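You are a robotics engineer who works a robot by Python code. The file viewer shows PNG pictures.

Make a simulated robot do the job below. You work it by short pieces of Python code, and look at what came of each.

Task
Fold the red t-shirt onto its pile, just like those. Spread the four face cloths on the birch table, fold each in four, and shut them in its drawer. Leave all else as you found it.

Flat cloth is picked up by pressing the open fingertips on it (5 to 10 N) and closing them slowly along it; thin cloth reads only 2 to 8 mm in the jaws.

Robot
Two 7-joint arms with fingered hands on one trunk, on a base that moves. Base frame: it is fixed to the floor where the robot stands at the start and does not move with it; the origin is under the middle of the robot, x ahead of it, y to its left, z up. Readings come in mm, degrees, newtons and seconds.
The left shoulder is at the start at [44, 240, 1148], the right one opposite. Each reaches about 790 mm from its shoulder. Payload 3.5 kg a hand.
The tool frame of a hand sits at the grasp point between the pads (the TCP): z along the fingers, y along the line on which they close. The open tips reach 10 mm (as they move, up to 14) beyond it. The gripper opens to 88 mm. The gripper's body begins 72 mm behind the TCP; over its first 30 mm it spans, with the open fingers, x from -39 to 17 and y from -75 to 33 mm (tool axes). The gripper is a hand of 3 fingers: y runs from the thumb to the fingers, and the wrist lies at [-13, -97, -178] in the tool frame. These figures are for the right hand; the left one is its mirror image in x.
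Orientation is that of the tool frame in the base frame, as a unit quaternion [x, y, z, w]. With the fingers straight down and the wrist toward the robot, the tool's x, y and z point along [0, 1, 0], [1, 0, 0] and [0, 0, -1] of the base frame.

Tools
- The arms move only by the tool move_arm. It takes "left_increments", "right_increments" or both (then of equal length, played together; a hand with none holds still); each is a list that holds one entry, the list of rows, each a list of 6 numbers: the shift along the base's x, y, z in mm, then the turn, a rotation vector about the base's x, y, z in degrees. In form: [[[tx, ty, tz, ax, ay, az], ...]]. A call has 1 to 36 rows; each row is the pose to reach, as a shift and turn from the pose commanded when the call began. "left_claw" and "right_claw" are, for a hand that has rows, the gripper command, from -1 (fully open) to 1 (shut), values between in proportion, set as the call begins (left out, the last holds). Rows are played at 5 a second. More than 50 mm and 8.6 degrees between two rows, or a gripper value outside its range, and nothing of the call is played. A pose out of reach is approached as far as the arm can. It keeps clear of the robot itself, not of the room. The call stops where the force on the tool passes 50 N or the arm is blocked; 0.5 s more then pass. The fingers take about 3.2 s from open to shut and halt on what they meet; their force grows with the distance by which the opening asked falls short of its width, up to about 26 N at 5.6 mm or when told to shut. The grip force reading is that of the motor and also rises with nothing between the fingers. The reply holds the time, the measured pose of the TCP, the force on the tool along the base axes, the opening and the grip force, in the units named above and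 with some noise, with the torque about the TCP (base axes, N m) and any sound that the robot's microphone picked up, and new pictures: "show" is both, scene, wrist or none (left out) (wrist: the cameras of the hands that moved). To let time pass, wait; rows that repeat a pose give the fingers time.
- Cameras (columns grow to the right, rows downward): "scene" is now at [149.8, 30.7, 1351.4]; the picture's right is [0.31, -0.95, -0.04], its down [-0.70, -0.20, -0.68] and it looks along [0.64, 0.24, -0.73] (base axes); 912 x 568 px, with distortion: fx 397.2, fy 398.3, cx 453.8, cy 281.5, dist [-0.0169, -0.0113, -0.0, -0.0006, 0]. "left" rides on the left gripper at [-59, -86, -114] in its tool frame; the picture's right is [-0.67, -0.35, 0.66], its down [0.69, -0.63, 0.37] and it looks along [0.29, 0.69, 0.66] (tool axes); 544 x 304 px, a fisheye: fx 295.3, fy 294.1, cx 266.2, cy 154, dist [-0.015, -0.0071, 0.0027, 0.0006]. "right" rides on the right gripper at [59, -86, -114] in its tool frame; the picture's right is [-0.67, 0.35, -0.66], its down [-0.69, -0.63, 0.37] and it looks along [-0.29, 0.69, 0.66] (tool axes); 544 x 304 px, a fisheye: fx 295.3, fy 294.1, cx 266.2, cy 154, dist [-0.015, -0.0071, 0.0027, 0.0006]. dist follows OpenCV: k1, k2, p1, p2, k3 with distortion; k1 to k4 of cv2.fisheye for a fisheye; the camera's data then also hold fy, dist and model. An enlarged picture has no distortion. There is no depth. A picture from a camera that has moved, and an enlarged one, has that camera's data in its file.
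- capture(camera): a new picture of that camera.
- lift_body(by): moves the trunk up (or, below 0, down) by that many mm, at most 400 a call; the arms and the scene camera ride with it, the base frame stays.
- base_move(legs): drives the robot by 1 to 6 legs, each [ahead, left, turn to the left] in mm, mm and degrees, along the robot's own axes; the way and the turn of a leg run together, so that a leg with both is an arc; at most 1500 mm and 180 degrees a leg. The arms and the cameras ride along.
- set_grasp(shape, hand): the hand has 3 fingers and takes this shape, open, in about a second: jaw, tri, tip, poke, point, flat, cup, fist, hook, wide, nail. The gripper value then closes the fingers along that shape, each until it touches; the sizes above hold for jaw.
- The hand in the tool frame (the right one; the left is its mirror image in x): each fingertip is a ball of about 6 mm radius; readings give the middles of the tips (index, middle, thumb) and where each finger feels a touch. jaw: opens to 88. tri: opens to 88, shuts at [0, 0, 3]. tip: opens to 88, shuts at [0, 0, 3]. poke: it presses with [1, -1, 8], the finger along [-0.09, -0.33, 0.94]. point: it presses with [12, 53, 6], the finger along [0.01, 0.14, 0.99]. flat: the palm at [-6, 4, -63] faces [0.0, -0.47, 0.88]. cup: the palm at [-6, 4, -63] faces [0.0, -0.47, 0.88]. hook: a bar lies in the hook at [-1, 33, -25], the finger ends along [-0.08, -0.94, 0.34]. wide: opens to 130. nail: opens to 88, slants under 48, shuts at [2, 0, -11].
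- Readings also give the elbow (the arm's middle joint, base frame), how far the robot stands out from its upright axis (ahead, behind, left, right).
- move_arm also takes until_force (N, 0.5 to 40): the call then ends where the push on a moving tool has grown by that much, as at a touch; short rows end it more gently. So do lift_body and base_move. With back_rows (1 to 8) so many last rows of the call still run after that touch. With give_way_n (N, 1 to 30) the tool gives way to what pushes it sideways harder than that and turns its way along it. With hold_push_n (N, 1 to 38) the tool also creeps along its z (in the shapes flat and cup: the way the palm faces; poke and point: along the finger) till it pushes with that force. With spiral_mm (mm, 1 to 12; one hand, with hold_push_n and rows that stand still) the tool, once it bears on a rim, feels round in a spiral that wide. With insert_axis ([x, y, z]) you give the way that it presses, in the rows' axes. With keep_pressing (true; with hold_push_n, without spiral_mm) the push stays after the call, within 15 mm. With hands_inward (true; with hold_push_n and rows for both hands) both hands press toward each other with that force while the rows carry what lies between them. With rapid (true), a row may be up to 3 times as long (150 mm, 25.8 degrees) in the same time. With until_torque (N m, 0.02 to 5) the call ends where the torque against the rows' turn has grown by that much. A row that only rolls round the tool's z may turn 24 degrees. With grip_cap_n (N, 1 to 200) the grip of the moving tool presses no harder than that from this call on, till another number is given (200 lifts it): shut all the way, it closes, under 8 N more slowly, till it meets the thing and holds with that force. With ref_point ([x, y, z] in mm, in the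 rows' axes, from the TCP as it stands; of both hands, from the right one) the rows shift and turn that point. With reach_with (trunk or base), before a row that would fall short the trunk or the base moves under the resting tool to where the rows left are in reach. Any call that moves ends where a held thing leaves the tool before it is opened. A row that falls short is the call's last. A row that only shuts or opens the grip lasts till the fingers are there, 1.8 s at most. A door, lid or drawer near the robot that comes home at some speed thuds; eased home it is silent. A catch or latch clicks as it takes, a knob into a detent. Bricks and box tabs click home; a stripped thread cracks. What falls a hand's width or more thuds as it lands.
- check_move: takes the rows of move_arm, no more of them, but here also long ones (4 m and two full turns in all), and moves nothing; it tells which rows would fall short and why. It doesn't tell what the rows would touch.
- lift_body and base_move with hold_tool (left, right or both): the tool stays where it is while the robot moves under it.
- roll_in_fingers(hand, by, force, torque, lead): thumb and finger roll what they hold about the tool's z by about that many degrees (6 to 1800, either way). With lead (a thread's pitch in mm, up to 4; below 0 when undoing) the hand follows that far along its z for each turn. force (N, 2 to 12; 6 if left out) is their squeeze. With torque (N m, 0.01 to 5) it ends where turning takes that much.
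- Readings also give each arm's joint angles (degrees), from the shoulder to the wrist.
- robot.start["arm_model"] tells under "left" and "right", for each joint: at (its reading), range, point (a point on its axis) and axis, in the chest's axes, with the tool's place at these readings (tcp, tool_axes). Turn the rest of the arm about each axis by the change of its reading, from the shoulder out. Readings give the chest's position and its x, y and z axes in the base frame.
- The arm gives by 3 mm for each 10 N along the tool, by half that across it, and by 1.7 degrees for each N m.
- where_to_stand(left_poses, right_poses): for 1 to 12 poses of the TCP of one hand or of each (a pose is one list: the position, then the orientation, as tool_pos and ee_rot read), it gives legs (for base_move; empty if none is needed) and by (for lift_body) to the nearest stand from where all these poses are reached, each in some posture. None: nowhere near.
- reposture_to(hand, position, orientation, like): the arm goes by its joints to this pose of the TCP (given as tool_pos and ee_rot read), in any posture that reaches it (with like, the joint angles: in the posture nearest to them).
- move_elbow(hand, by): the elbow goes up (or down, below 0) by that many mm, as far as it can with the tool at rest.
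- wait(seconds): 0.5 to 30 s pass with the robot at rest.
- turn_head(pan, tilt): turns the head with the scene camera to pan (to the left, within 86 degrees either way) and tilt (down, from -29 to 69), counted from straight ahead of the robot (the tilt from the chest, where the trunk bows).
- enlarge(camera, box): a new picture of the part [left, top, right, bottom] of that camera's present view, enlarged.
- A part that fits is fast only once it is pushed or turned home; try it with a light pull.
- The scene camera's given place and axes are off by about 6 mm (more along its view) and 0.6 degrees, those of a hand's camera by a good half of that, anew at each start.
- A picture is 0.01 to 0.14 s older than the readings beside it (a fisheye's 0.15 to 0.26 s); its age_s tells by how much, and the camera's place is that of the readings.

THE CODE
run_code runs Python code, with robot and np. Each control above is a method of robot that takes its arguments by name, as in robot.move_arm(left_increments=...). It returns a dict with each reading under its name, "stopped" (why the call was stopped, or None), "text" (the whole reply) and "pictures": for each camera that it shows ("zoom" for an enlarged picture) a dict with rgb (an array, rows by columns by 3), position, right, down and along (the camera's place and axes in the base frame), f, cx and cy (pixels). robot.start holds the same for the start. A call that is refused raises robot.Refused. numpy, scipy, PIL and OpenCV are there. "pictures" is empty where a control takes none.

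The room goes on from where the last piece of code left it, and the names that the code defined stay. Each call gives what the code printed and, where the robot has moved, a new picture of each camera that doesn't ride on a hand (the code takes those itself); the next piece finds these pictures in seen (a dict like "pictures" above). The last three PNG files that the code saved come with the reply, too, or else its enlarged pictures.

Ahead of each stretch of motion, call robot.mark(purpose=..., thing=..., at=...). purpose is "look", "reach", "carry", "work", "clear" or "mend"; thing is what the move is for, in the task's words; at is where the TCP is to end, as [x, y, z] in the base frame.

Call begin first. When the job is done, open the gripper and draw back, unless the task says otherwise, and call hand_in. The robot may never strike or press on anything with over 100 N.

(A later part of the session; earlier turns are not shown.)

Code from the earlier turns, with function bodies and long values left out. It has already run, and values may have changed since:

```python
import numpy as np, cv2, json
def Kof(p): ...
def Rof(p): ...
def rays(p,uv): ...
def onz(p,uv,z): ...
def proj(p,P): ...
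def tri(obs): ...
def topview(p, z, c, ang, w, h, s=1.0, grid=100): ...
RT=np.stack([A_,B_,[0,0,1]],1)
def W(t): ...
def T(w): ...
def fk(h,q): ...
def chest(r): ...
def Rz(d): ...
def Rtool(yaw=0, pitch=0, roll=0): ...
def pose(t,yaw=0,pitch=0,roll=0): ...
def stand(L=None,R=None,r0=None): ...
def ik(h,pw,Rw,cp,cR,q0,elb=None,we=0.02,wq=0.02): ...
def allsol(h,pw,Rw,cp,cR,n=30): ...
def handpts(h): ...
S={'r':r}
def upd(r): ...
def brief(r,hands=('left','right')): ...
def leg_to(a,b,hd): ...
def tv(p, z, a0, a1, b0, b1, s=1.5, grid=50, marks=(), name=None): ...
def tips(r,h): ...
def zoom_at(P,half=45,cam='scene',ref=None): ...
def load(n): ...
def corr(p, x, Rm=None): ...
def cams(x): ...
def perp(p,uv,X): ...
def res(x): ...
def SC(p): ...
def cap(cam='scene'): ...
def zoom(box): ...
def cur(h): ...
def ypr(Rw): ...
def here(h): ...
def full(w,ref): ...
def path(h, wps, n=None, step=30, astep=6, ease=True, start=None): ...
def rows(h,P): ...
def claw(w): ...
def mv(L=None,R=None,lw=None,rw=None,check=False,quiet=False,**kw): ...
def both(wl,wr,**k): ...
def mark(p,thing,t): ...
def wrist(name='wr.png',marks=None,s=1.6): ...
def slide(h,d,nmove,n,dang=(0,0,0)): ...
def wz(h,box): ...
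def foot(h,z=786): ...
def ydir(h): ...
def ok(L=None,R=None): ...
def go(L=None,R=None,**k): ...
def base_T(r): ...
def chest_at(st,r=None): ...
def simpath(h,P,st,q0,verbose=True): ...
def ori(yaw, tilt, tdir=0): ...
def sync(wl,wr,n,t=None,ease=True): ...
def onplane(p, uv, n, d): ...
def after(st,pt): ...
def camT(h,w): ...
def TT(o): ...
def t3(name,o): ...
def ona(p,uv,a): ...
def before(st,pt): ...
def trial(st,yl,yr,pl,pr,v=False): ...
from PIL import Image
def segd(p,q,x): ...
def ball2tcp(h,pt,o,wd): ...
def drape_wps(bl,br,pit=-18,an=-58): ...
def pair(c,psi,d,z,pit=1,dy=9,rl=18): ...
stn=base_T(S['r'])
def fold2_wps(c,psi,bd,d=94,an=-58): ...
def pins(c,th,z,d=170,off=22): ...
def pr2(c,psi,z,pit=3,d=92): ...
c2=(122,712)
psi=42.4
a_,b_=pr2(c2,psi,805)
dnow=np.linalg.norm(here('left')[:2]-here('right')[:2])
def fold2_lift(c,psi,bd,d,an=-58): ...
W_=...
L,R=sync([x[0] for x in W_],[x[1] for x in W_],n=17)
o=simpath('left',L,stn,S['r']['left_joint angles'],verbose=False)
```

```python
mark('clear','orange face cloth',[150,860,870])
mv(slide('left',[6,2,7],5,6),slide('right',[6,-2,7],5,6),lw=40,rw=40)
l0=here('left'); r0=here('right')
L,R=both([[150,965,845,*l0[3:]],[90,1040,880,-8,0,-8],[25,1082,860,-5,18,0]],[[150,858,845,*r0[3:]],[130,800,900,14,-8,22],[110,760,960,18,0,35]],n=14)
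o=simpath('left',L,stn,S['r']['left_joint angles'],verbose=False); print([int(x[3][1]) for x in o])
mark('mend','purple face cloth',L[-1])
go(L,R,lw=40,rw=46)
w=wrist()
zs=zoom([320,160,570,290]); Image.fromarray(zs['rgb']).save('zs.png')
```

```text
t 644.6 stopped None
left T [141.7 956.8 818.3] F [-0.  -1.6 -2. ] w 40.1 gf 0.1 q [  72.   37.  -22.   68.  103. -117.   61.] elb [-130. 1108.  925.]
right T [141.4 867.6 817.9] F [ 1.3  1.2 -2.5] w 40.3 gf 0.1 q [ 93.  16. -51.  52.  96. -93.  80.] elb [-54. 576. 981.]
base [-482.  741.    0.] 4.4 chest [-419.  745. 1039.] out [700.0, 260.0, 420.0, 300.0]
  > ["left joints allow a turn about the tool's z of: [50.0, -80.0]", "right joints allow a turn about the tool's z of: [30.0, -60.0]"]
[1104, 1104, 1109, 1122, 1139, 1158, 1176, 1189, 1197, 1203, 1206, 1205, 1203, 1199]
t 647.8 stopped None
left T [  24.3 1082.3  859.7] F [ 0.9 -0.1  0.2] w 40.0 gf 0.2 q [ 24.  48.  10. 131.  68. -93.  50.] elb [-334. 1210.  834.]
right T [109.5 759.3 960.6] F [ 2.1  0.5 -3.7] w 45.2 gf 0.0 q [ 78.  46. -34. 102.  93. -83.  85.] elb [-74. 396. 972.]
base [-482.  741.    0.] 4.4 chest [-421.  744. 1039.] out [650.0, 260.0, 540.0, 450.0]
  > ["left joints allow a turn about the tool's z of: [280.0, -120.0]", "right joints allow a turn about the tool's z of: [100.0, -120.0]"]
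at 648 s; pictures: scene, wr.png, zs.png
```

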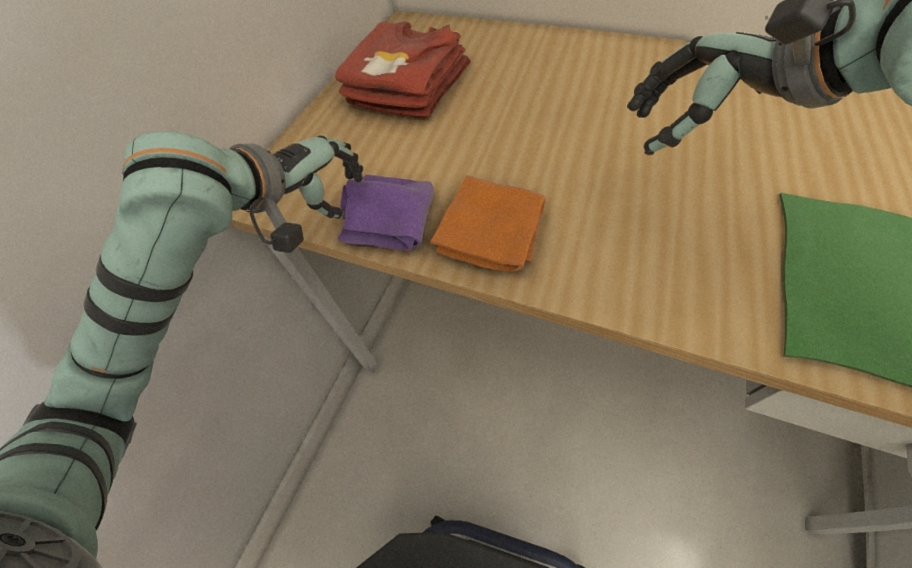

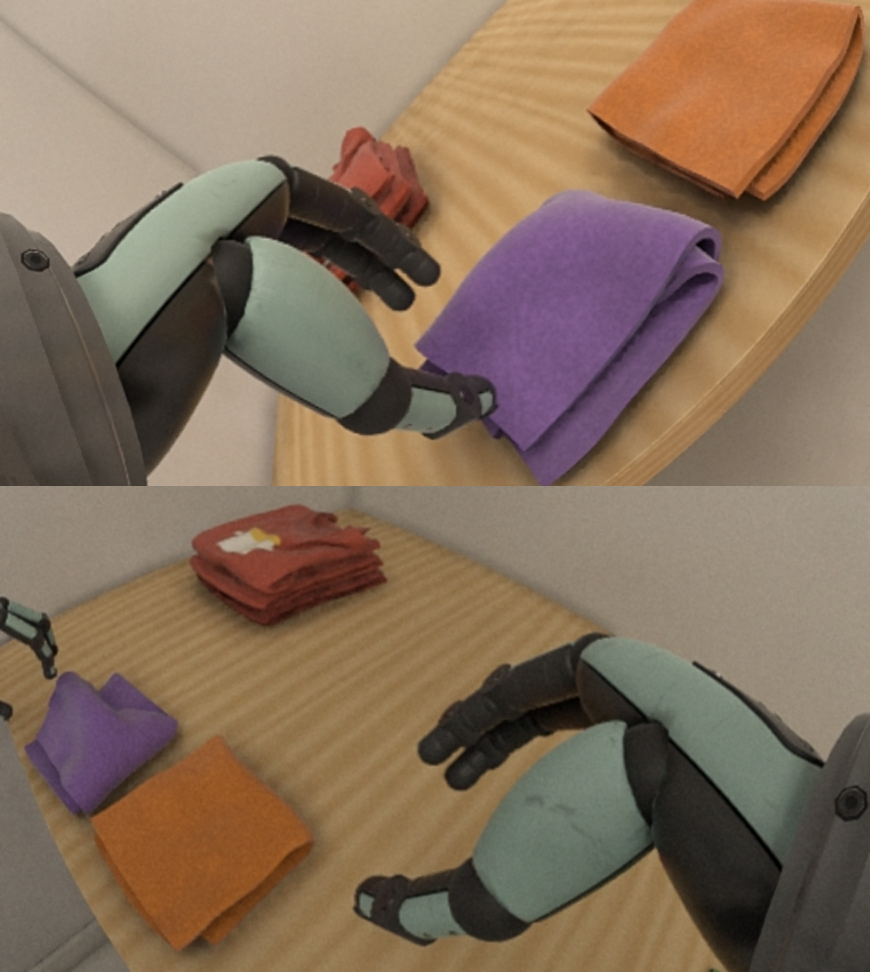

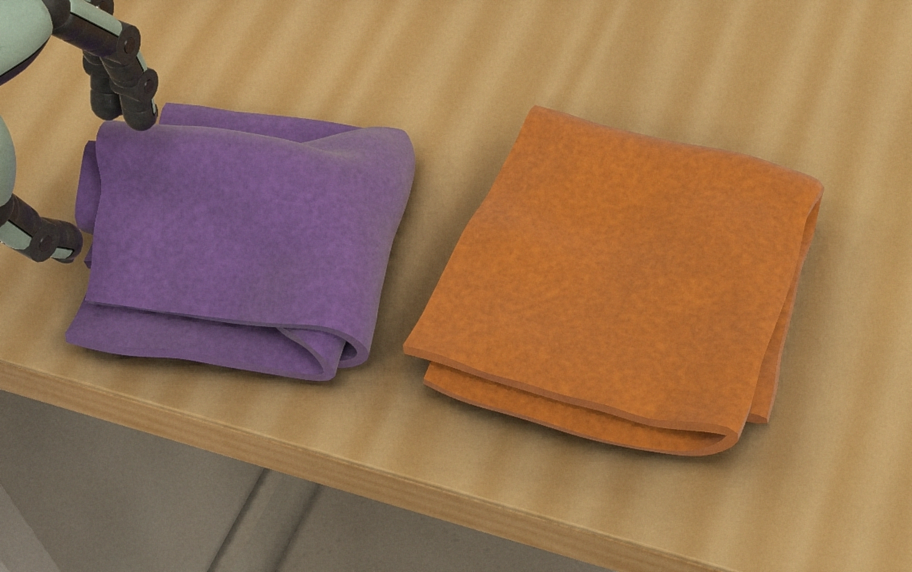

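```python
zl=wz('left',[270,180,410,304]); Image.fromarray(zl['rgb']).save('zl.png')
zs=zoom([325,190,405,260]); Image.fromarray(zs['rgb']).save('zs.png')
```

```text
at 648 s; pictures: zl.png, zs.png
```

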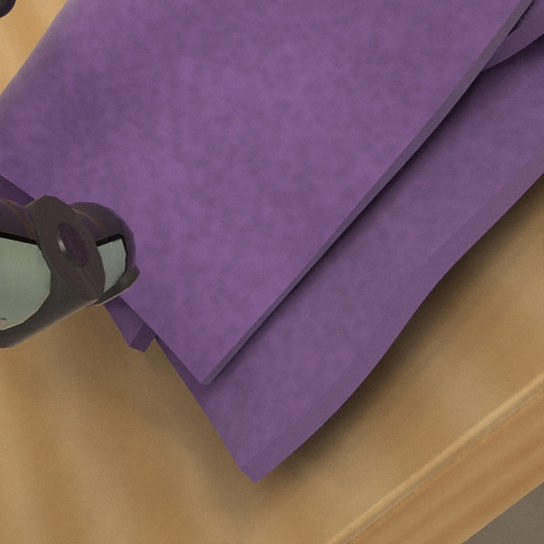

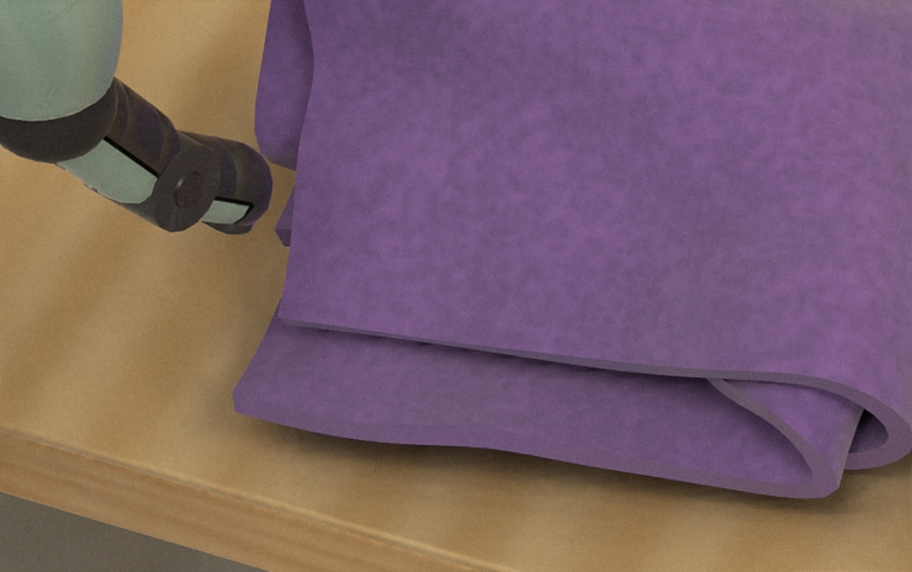

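```python
t3('top corner',[(zl,(203,383)),(zs,(280,319))])
t3('2nd corner',[(zl,(241,468)),(zs,(234,393))])
t3('inner corner',[(zl,(131,346)),(zs,(276,230))])
t3('top edge at inner',[(zl,(478,62)),(zs,(708,372))])
```

```text
top corner [   8. 1099.  802.] [0.5 0.5]
2nd corner [  -7. 1100.  800.] [0.7 0.7]
inner corner [  26. 1110.  801.] [0.2 0.2]
top edge at inner [  24. 1026.  797.] [0.6 0.6]
at 648 s; pictures: none, as the robot has not moved
```

```python
zs=zoom([335,160,445,235]); zr=wz('right',[5,95,125,215])
Image.fromarray(np.hstack([zs['rgb'][:544],zr['rgb']])).save('zs.png')
Image.fromarray(np.hstack([tv(zs,795,-20,170,970,1150,s=3.5,grid=20),tv(zr,795,-20,170,970,1150,s=3.5,grid=20)])).save('c1.png')
```

```text
at 648 s; pictures: zs.png, c1.png
```

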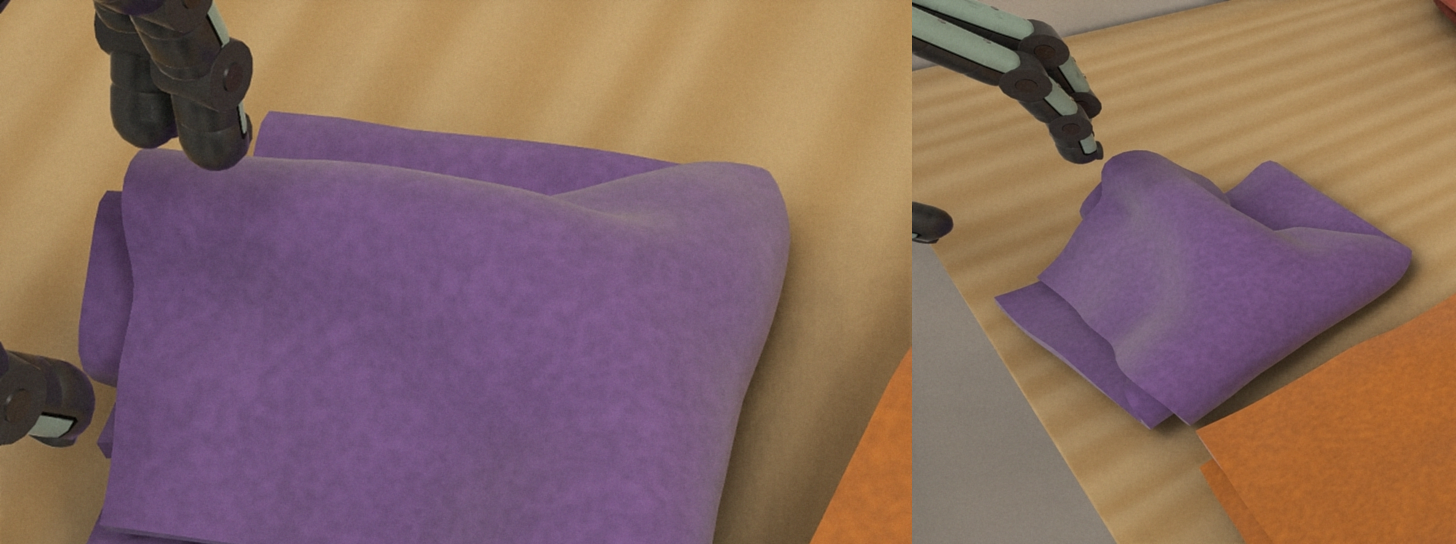

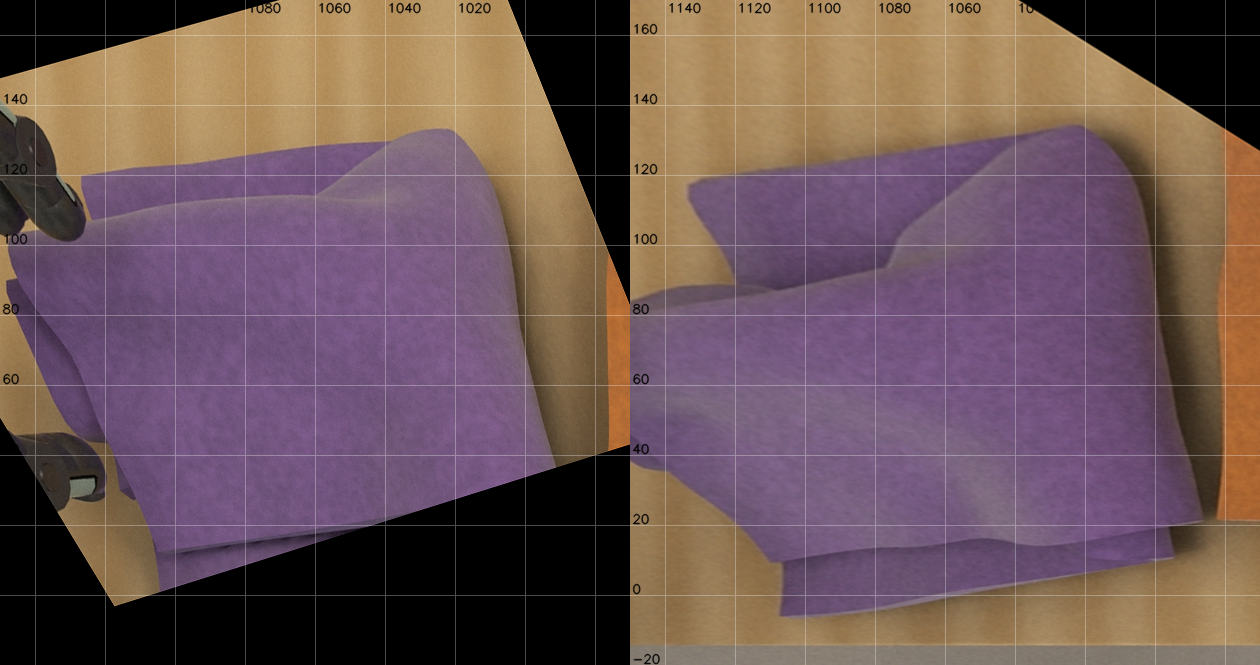

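```python
oM=[8,-13,0]
mark('mend','purple face cloth',[112,1104,796])
L=path('left',[[85,1098,868,4,-4,0],[117,1104,840,*oM],[114,1104,812,*oM],[113,1104,796,*oM]],step=22)
go(L,None,lw=24)
print(T(tips(S['r'],'left')).round(1))
zr=wz('right',[5,95,125,215]); zl=wz('left',[200,130,360,290])
Image.fromarray(np.hstack([zl['rgb'],zr['rgb']])).save('zl.png')
```

```text
t 650.3 stopped None
left T [ 112.9 1103.3  796.1] F [ 0.4  0.2 -0.2] w 23.8 gf 0.0 q [  54.   49.  -14.   90.   82. -113.   64.] elb [-205. 1184.  894.]
base [-482.  741.    0.] 4.4 chest [-420.  744. 1039.] out [670.0, 260.0, 500.0, 450.0]
  > ["left joints allow a turn about the tool's z of: [90.0, -70.0]"]
[[ 130.6 1100.9  788.9]
 [ 127.4 1114.2  788.1]
 [  94.2 1100.3  798.3]]
at 650 s; pictures: scene, zl.png
```

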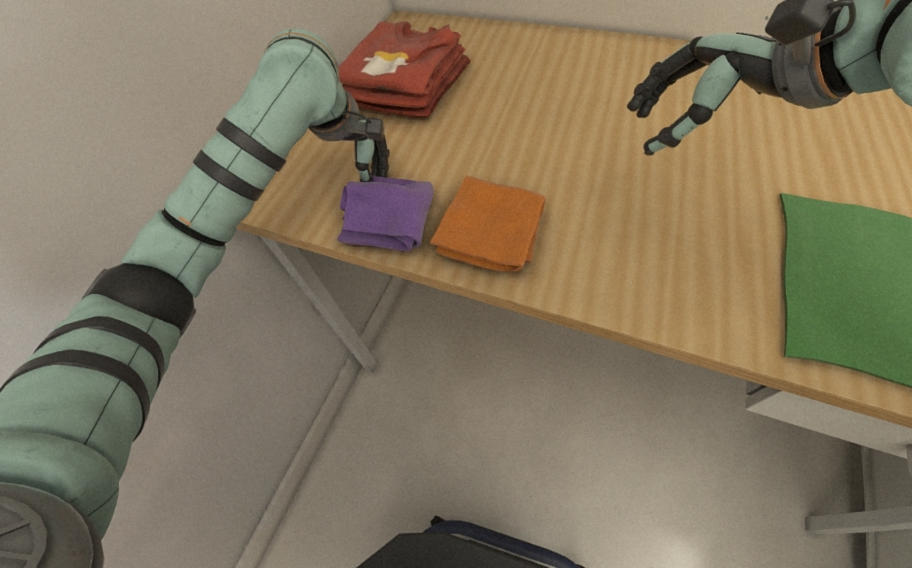

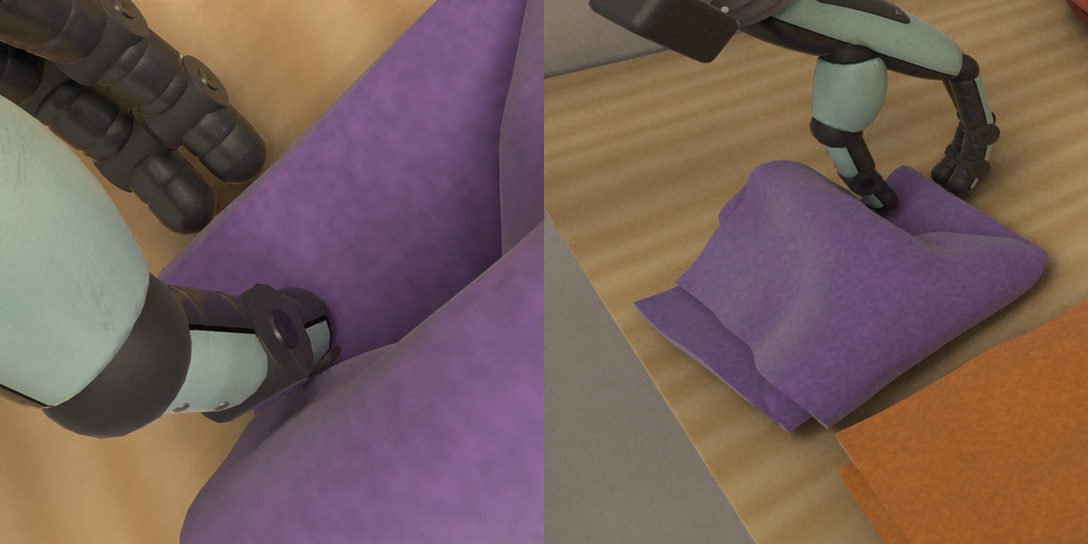

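```python
r=mv(slide('left',[-3,0,-2],2,8,dang=(0,5,0)),None,lw=0)
go(path('left',[[110,1108,830,8,-5,0],[110,1115,870,6,0,-4]],n=6),None)
w=wrist()
```

```text
t 652.1 stopped None
left T [ 109.7 1103.5  794.8] F [0.6 0.5 0.8] w 0.0 gf 26.5 q [  50.   50.  -12.   95.   77. -108.   63.] elb [-221. 1190.  885.]
base [-482.  741.    0.] 4.4 chest [-420.  744. 1039.] out [660.0, 260.0, 510.0, 450.0]
  > ["left joints allow a turn about the tool's z of: [100.0, -70.0]"]
t 653.7 stopped None
left T [ 110.5 1115.4  870. ] F [ 0.1  0.6 -0.7] w 0.0 gf 25.6 q [  50.   54.   -4.  100.   82. -108.   62.] elb [-227. 1208.  904.]
base [-482.  741.    0.] 4.4 chest [-420.  744. 1039.] out [650.0, 260.0, 520.0, 450.0]
  > ["left joints allow a turn about the tool's z of: [120.0, -70.0]"]
at 654 s; pictures: scene, wr.png
```

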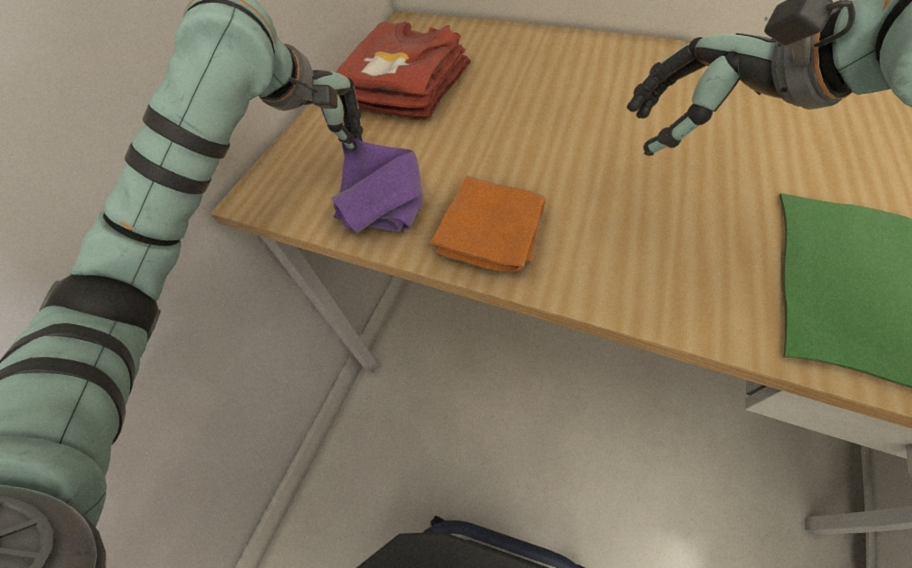

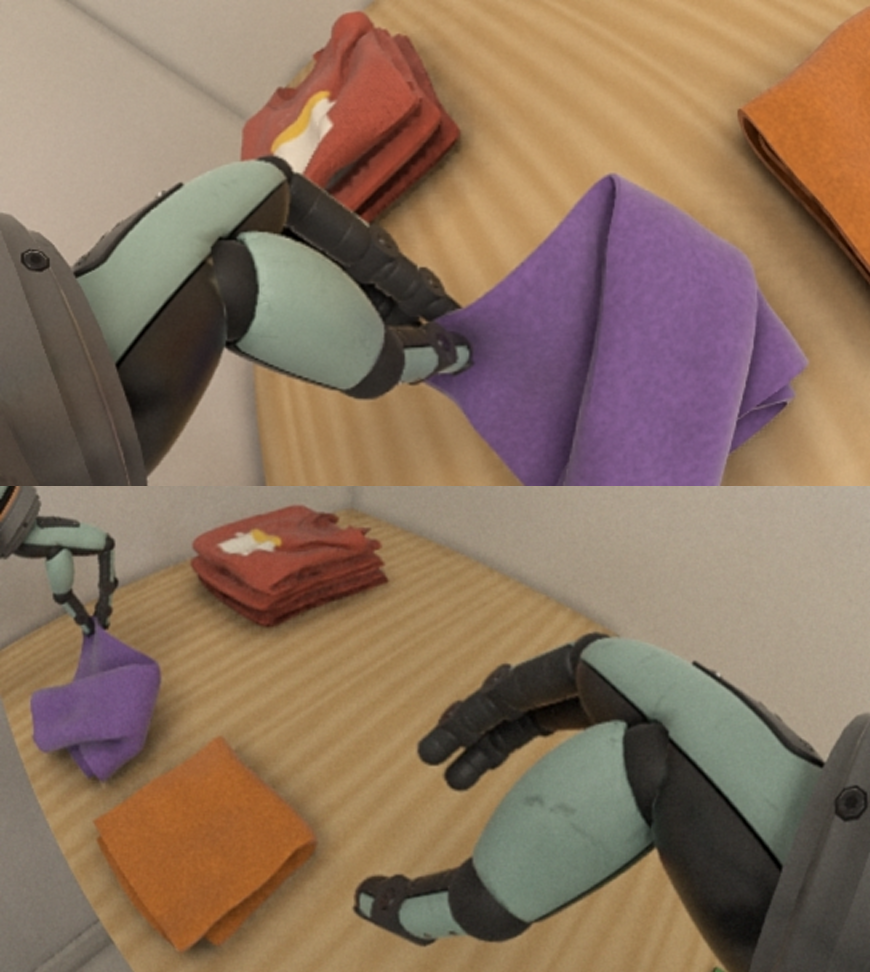

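```python
L=path('left',[[115,1125,980,2,8,-4],[110,1080,1100,-2,20,0],[100,930,1125,-8,25,5]],step=30)
o=simpath('left',L,stn,S['r']['left_joint angles'],verbose=False); print([int(x[3][1]) for x in o])
mark('mend','purple face cloth',L[-1])
go(L,None)
upd(robot.turn_head(pan=12,tilt=30))
w=wrist()
```

```text
[1207, 1210, 1213, 1215, 1217, 1217, 1215, 1211, 1207, 1201, 1192, 1181, 1168, 1156, 1144]
t 657.3 stopped None
left T [ 100.2  929.4 1124.8] F [ 1.2  1.8 -0.8] w 0.0 gf 26.3 q [  92.   52.  -23.  112.   90. -124.   86.] elb [-127. 1148. 1050.]
base [-482.  741.    0.] 4.4 chest [-419.  744. 1038.] out [650.0, 260.0, 460.0, 450.0]
  > ["left joints allow a turn about the tool's z of: [120.0, -60.0]"]
at 658 s; pictures: scene, wr.png
```

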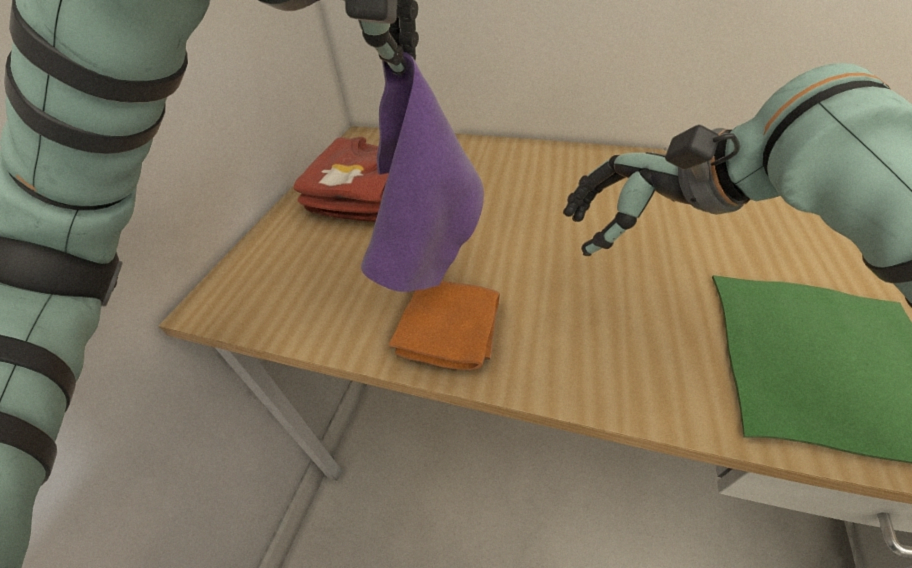

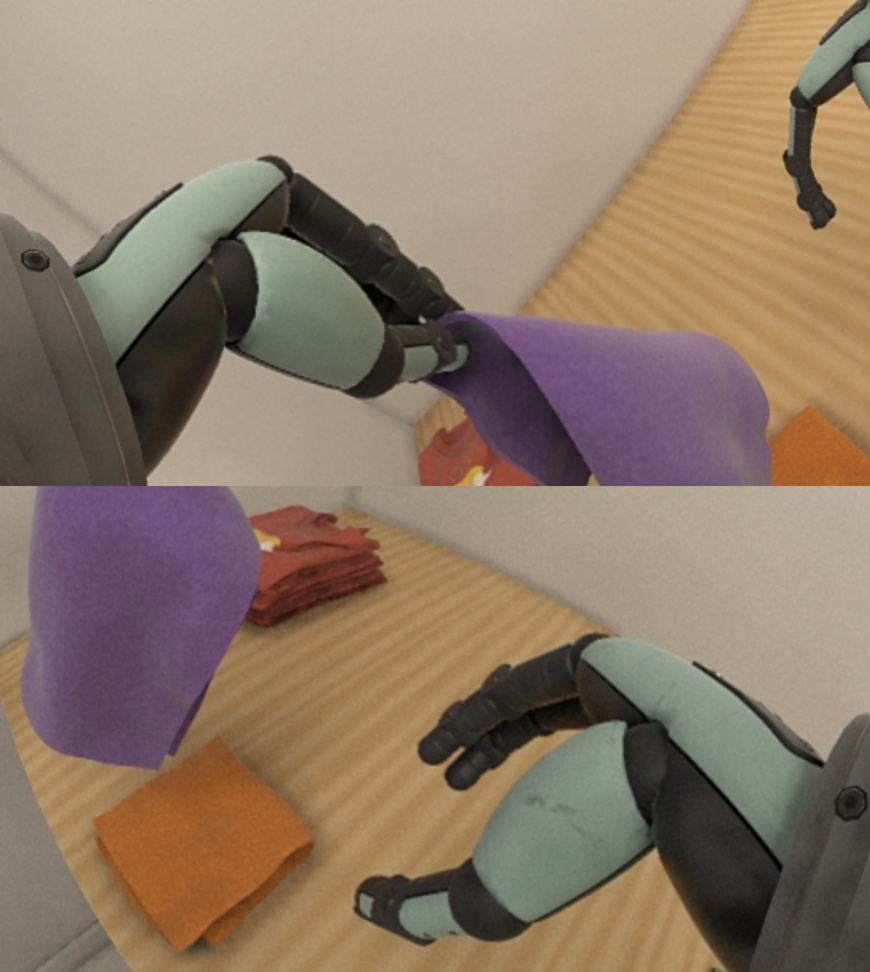

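```python
zs=zoom([300,45,550,305]); Image.fromarray(zs['rgb']).save('zs.png')
zr=wz('right',[0,0,200,200]); zl=wz('left',[255,150,500,304])
Image.fromarray(np.hstack([zl['rgb'],zr['rgb']])).save('zl.png')
```

```text
at 662 s; pictures: zs.png, zl.png
```

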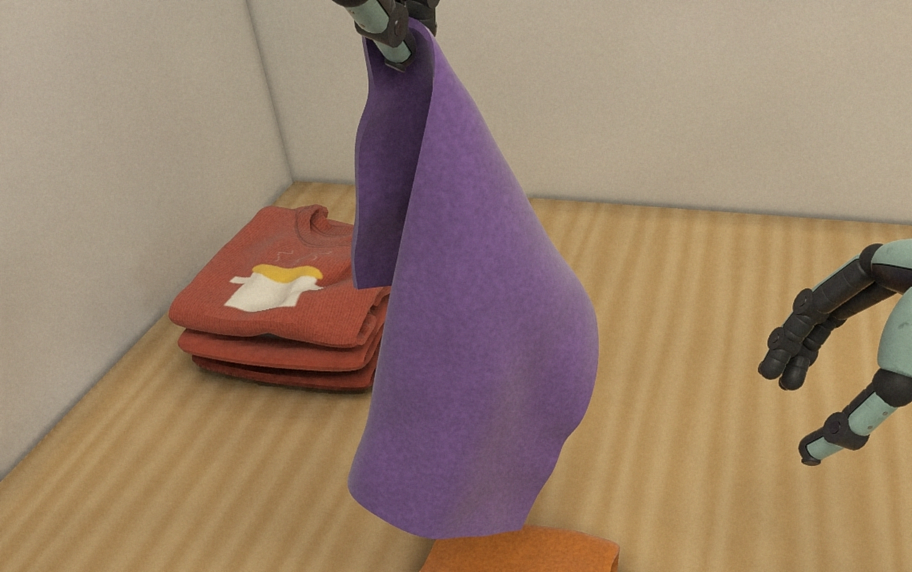

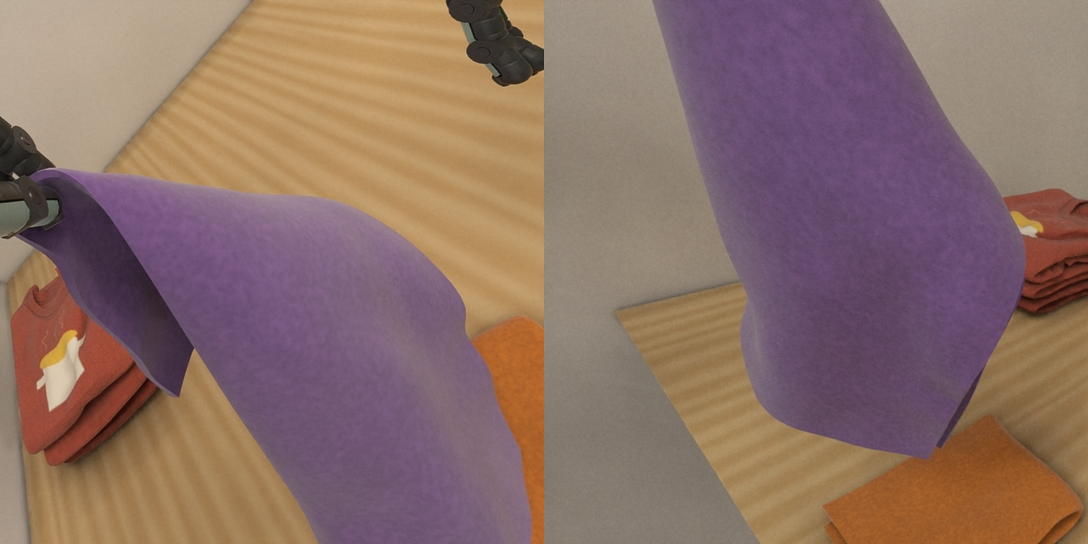

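```python
L=path('left',[[105,985,1120,-5,0,62]],step=30,astep=5.5)
print([round(np.linalg.norm(camT('left',l)-camT('right',here('right')))) for l in L])
go(L,None)
upd(robot.wait(seconds=0.8))
w=wrist()
```

```text
[199, 194, 189, 184, 178, 172, 166, 161, 158, 155, 154, 154, 154, 155]
t 668.3 stopped None
left T [ 105.   985.1 1119.3] F [-2.1  2.5 -1.2] w 0.0 gf 25.8 q [ 130.   54.  -84.   99.  108. -144.   82.] elb [-142. 1098. 1198.]
base [-482.  741.    0.] 4.4 chest [-420.  744. 1039.] out [650.0, 260.0, 390.0, 450.0]
  > ["left joints allow a turn about the tool's z of: [90.0, -80.0]"]
at 669 s; pictures: scene, wr.png
```

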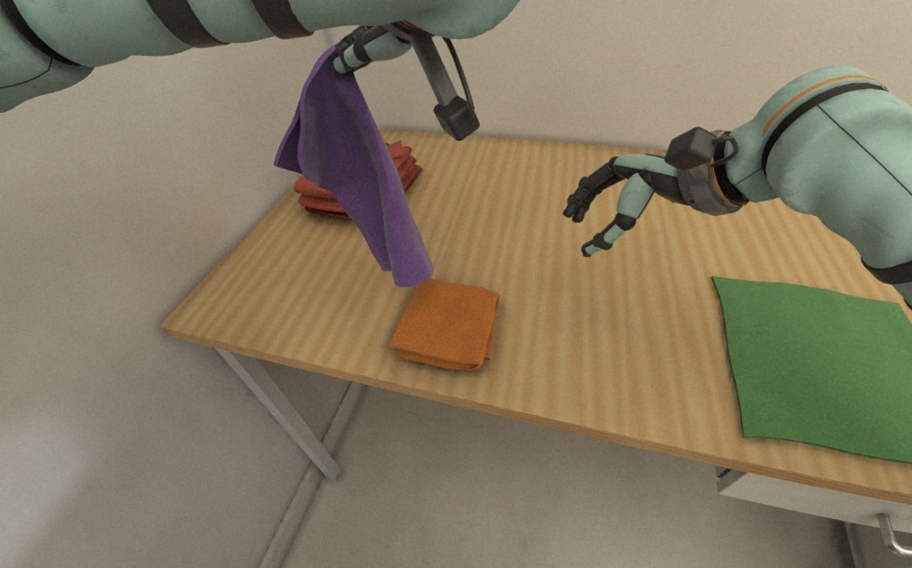

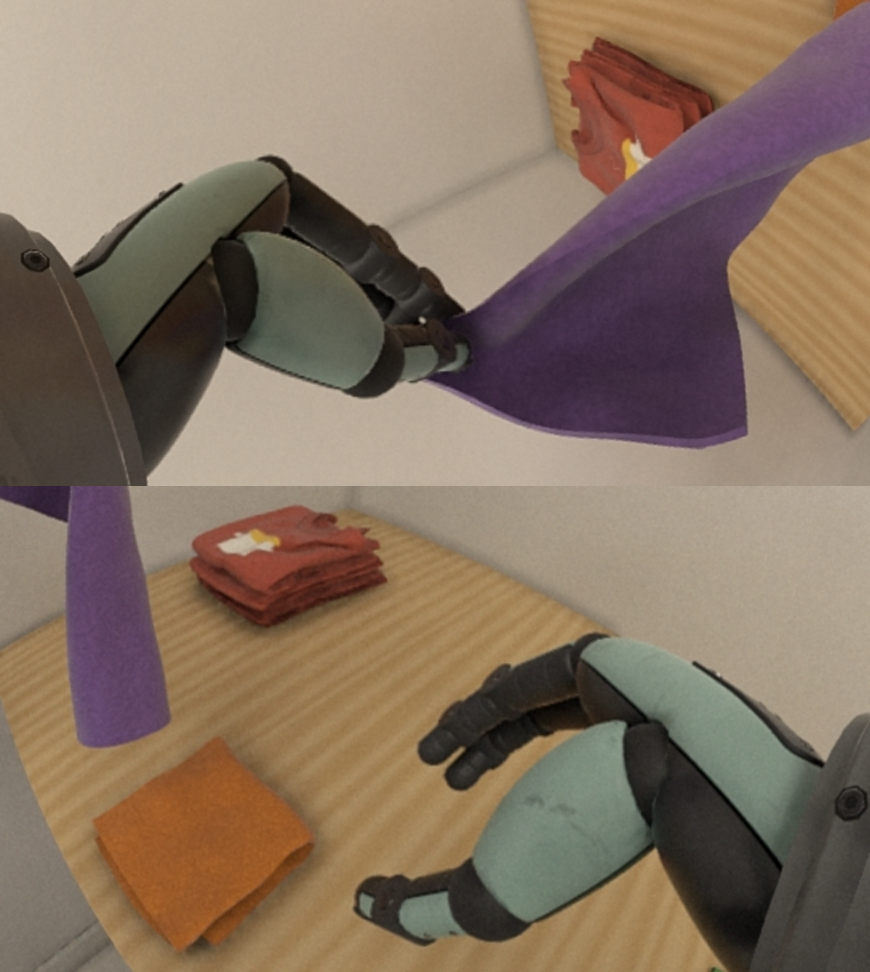

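```python
zs=zoom([270,120,470,300]); Image.fromarray(zs['rgb']).save('zs.png')
zr=wz('right',[0,20,170,190]); zl=wz('left',[400,0,544,140])
Image.fromarray(np.hstack([zl['rgb'],zr['rgb']])).save('zl.png')
```

```text
at 670 s; pictures: zs.png, zl.png
```

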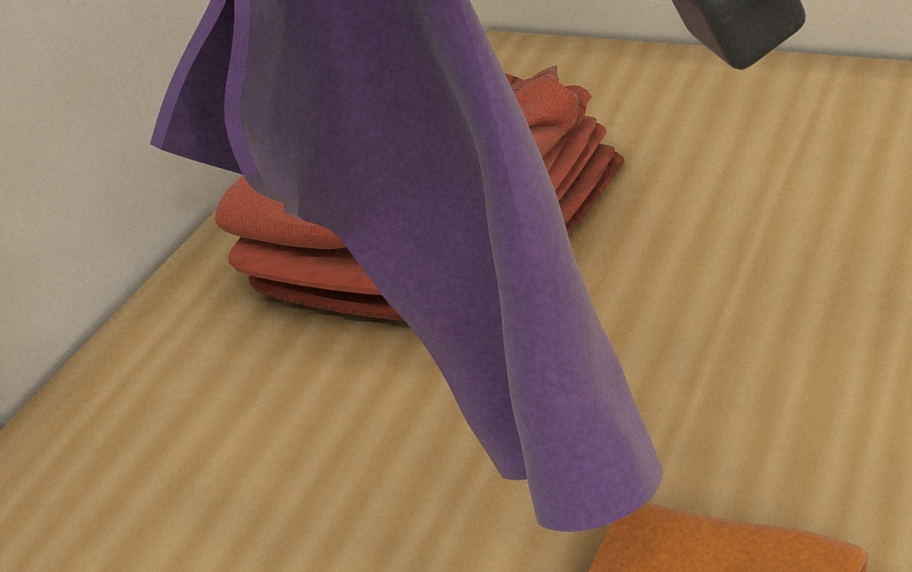

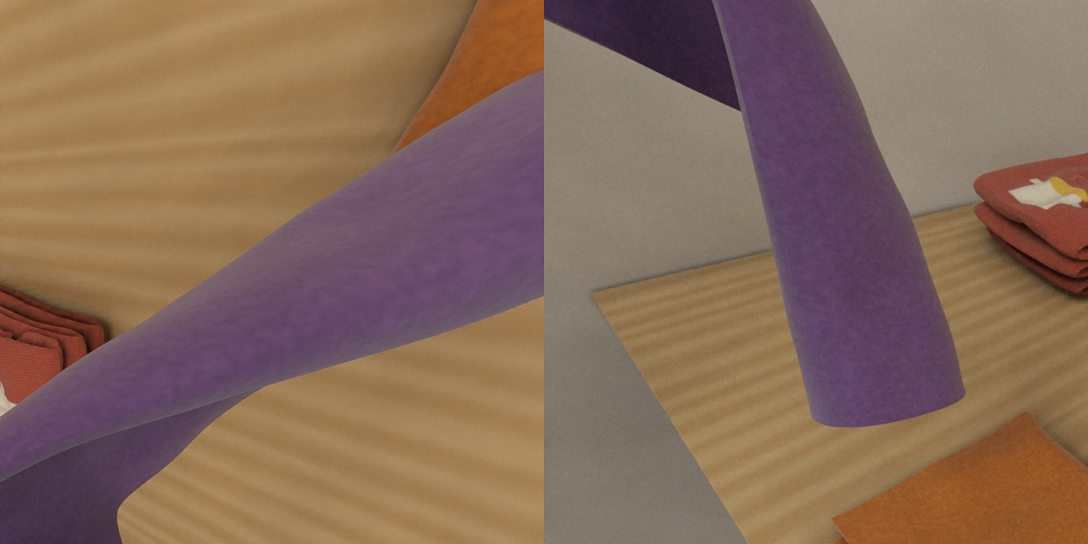

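```python
print(T(zs['position']).round(),T(zr['position']).round(),T(zl['position']).round())
from scipy.interpolate import interp1d
cs=np.array([(538,518),(545,527),(570,531),(600,525),(640,507),(657,492),(662,475)],float)
crr=np.array([(270,415),(280,424),(300,427),(335,424),(370,415),(405,404),(420,395)],float)
for z in (880,890,900,910):
    print(z,'scene',T(onz(zs,cs,z))[:,:2].round().tolist()); print('   right',T(onz(zr,crr,z))[:,:2].round().tolist())
for z in (850,865,880): print(z,T(onz(zs,[(503,478),(526,480)],z)).round().tolist())
import matplotlib; matplotlib.use('Agg')
```

```text
[-237.  784. 1231.] [  35.  718. 1086.] [   7.  864. 1119.]
880 scene [[64.0, 966.0], [60.0, 961.0], [60.0, 951.0], [66.0, 940.0], [79.0, 928.0], [88.0, 924.0], [98.0, 925.0]]
   right [[45.0, 967.0], [46.0, 958.0], [51.0, 951.0], [63.0, 942.0], [78.0, 937.0], [94.0, 934.0], [103.0, 935.0]]
890 scene [[56.0, 960.0], [52.0, 956.0], [52.0, 946.0], [57.0, 936.0], [70.0, 924.0], [79.0, 920.0], [88.0, 921.0]]
   right [[44.0, 955.0], [45.0, 947.0], [50.0, 939.0], [62.0, 931.0], [75.0, 927.0], [91.0, 923.0], [99.0, 924.0]]
900 scene [[47.0, 955.0], [43.0, 951.0], [44.0, 941.0], [49.0, 931.0], [61.0, 920.0], [69.0, 916.0], [79.0, 917.0]]
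   right [[44.0, 943.0], [45.0, 935.0], [49.0, 928.0], [60.0, 920.0], [73.0, 916.0], [88.0, 913.0], [96.0, 914.0]]
910 scene [[39.0, 950.0], [35.0, 946.0], [35.0, 936.0], [40.0, 927.0], [52.0, 916.0], [60.0, 912.0], [69.0, 913.0]]
   right [[43.0, 931.0], [44.0, 923.0], [49.0, 917.0], [59.0, 909.0], [71.0, 905.0], [85.0, 902.0], [93.0, 903.0]]
850 [[110.0, 1005.0, 850.0], [111.0, 995.0, 850.0]]
865 [[96.0, 997.0, 865.0], [97.0, 987.0, 865.0]]
880 [[82.0, 988.0, 880.0], [83.0, 978.0, 880.0]]
Traceback (most recent call last):
  File "code281", line 8, in <module>
    import matplotlib; matplotlib.use('Agg')
    ^^^^^^^^^^^^^^^^^
ModuleNotFoundError: No module named 'matplotlib'
at 670 s; pictures: none, as the robot has not moved
```

```python
oR=ori(-27,55,63); tgt=np.array([73,936,917.]); zax=RT.T@Rtool(*oR)[:,2]
R=path('right',[[*(tgt-np.array([25,55,-18])),*oR],[*tgt,*oR]],step=22,astep=5.5)
print([round(np.linalg.norm(camT('left',here('left'))-camT('right',r_))) for r_ in R])
mark('mend','purple face cloth',tgt)
go(None,R,rw=52)
upd(robot.wait(seconds=0.6))
w=wrist()
zs=zoom([350,200,490,320]); Image.fromarray(zs['rgb']).save('zs.png')
```

```text
[148, 138, 128, 118, 108, 101, 95, 93, 93, 96, 99, 103, 108, 113]
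t 673.2 stopped None
right T [ 72.7 938.2 916.5] F [ 2.1 -1.  -2.8] w 49.7 gf 0.1 q [  75.    6.  -48.  100.   34. -109.  158.] elb [-98. 588. 883.]
base [-482.  741.    0.] 4.4 chest [-420.  745. 1039.] out [630.0, 260.0, 400.0, 310.0]
  > ["right joints allow a turn about the tool's z of: [30.0, -110.0]"]
at 674 s; pictures: scene, wr.png, zs.png
```

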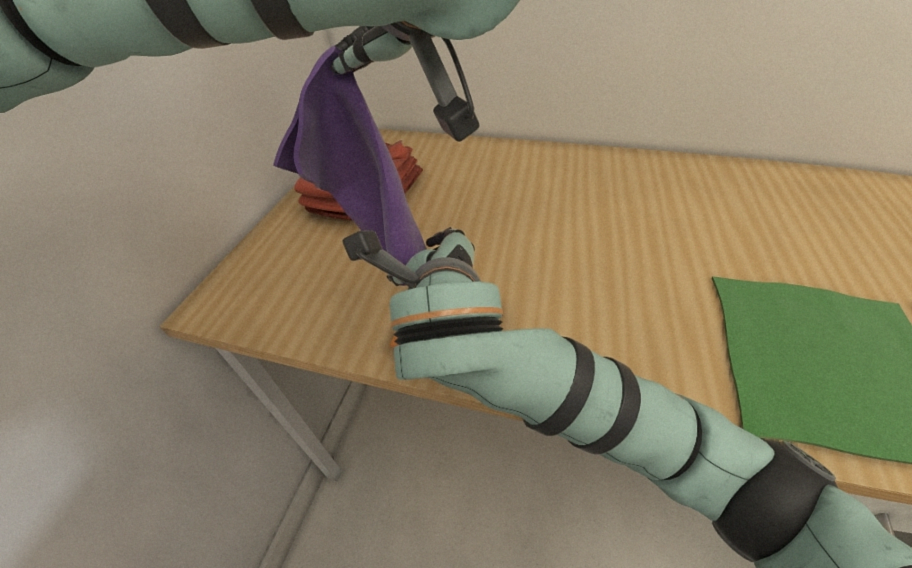

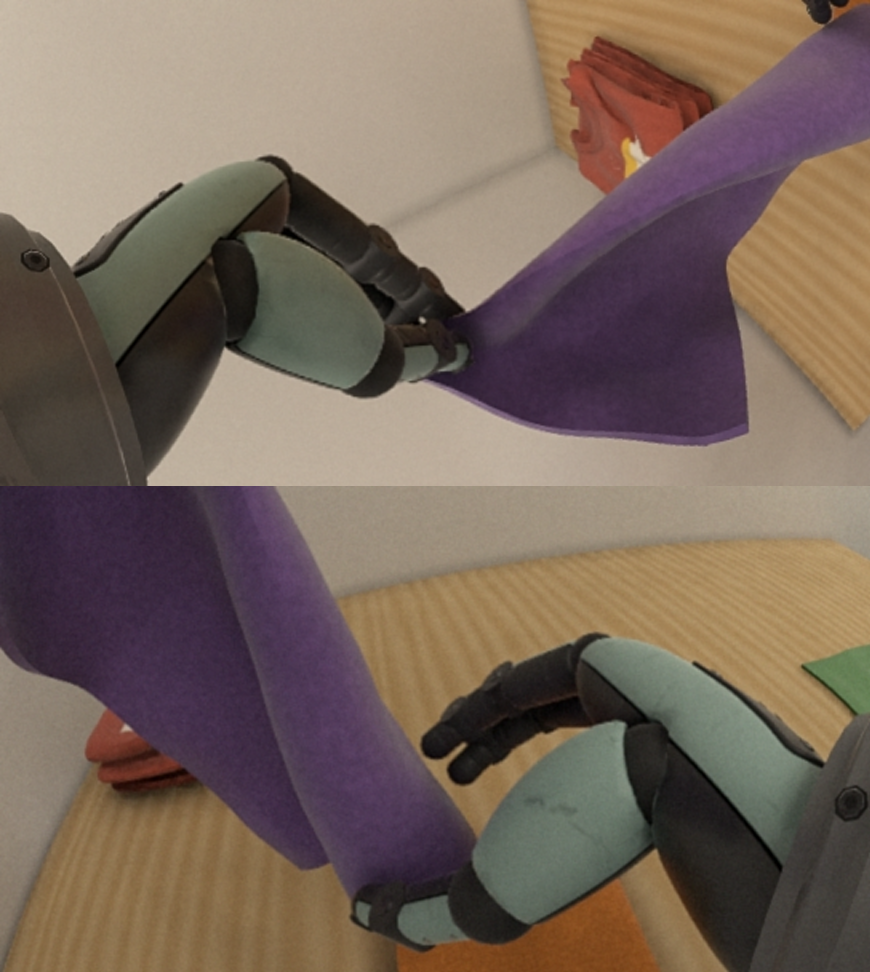

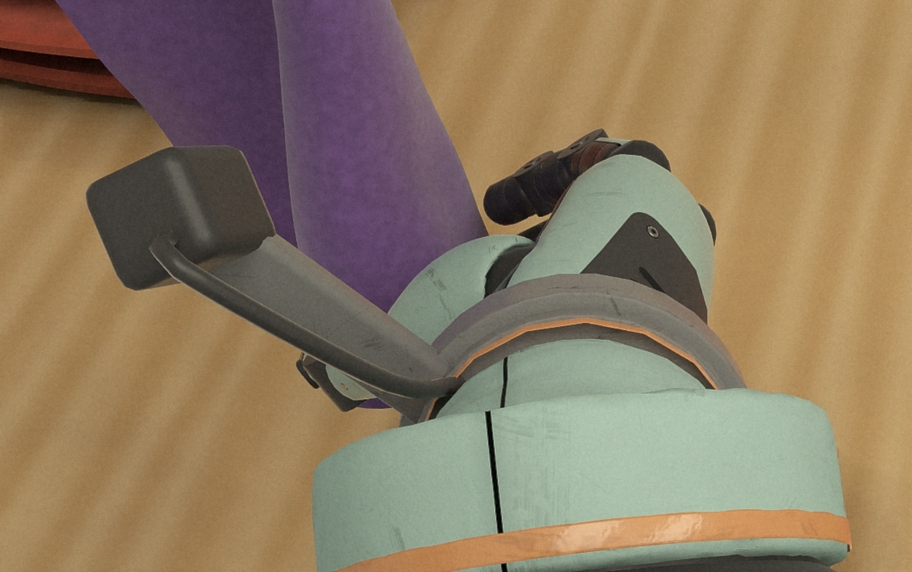

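```python
r=mv(None,slide('right',[-2,3,0],2,10),rw=0)
print(np.linalg.norm(here('left')[:3]-here('right')[:3]))
w=wrist('wr0.png')
L,R=sync([[90,940,1075,-3,-2,35],[50,812,960,0,-8,0]],[[65,790,935,-12,-2,28],[50,604,960,0,-8,0]],n=20)
print(np.linalg.norm(L[:,:3]-R[:,:3],axis=1).round(),[round(np.linalg.norm(camT('left',l)-camT('right',r_))) for l,r_ in zip(L,R)])
mv(L,R,check=True)
```

```text
t 677.0 stopped None
right T [ 70.9 940.4 916.6] F [ 2.3  0.4 -3. ] w 0.0 gf 0.6 q [  76.    7.  -48.  100.   34. -110.  160.] elb [-95. 589. 885.]
base [-482.  741.    0.] 4.4 chest [-420.  744. 1039.] out [630.0, 260.0, 400.0, 310.0]
  > ["right joints allow a turn about the tool's z of: [30.0, -110.0]"]
210.47740971420183
[210. 209. 208. 208. 207. 206. 206. 206. 206. 207. 208. 208. 207. 206. 206. 206. 206. 206. 207. 208.] [111, 105, 100, 95, 89, 85, 81, 78, 77, 77, 77, 78, 78, 79, 80, 81, 83, 85, 88, 90]
every row is in reach
at 677 s; pictures: scene, wr0.png
```

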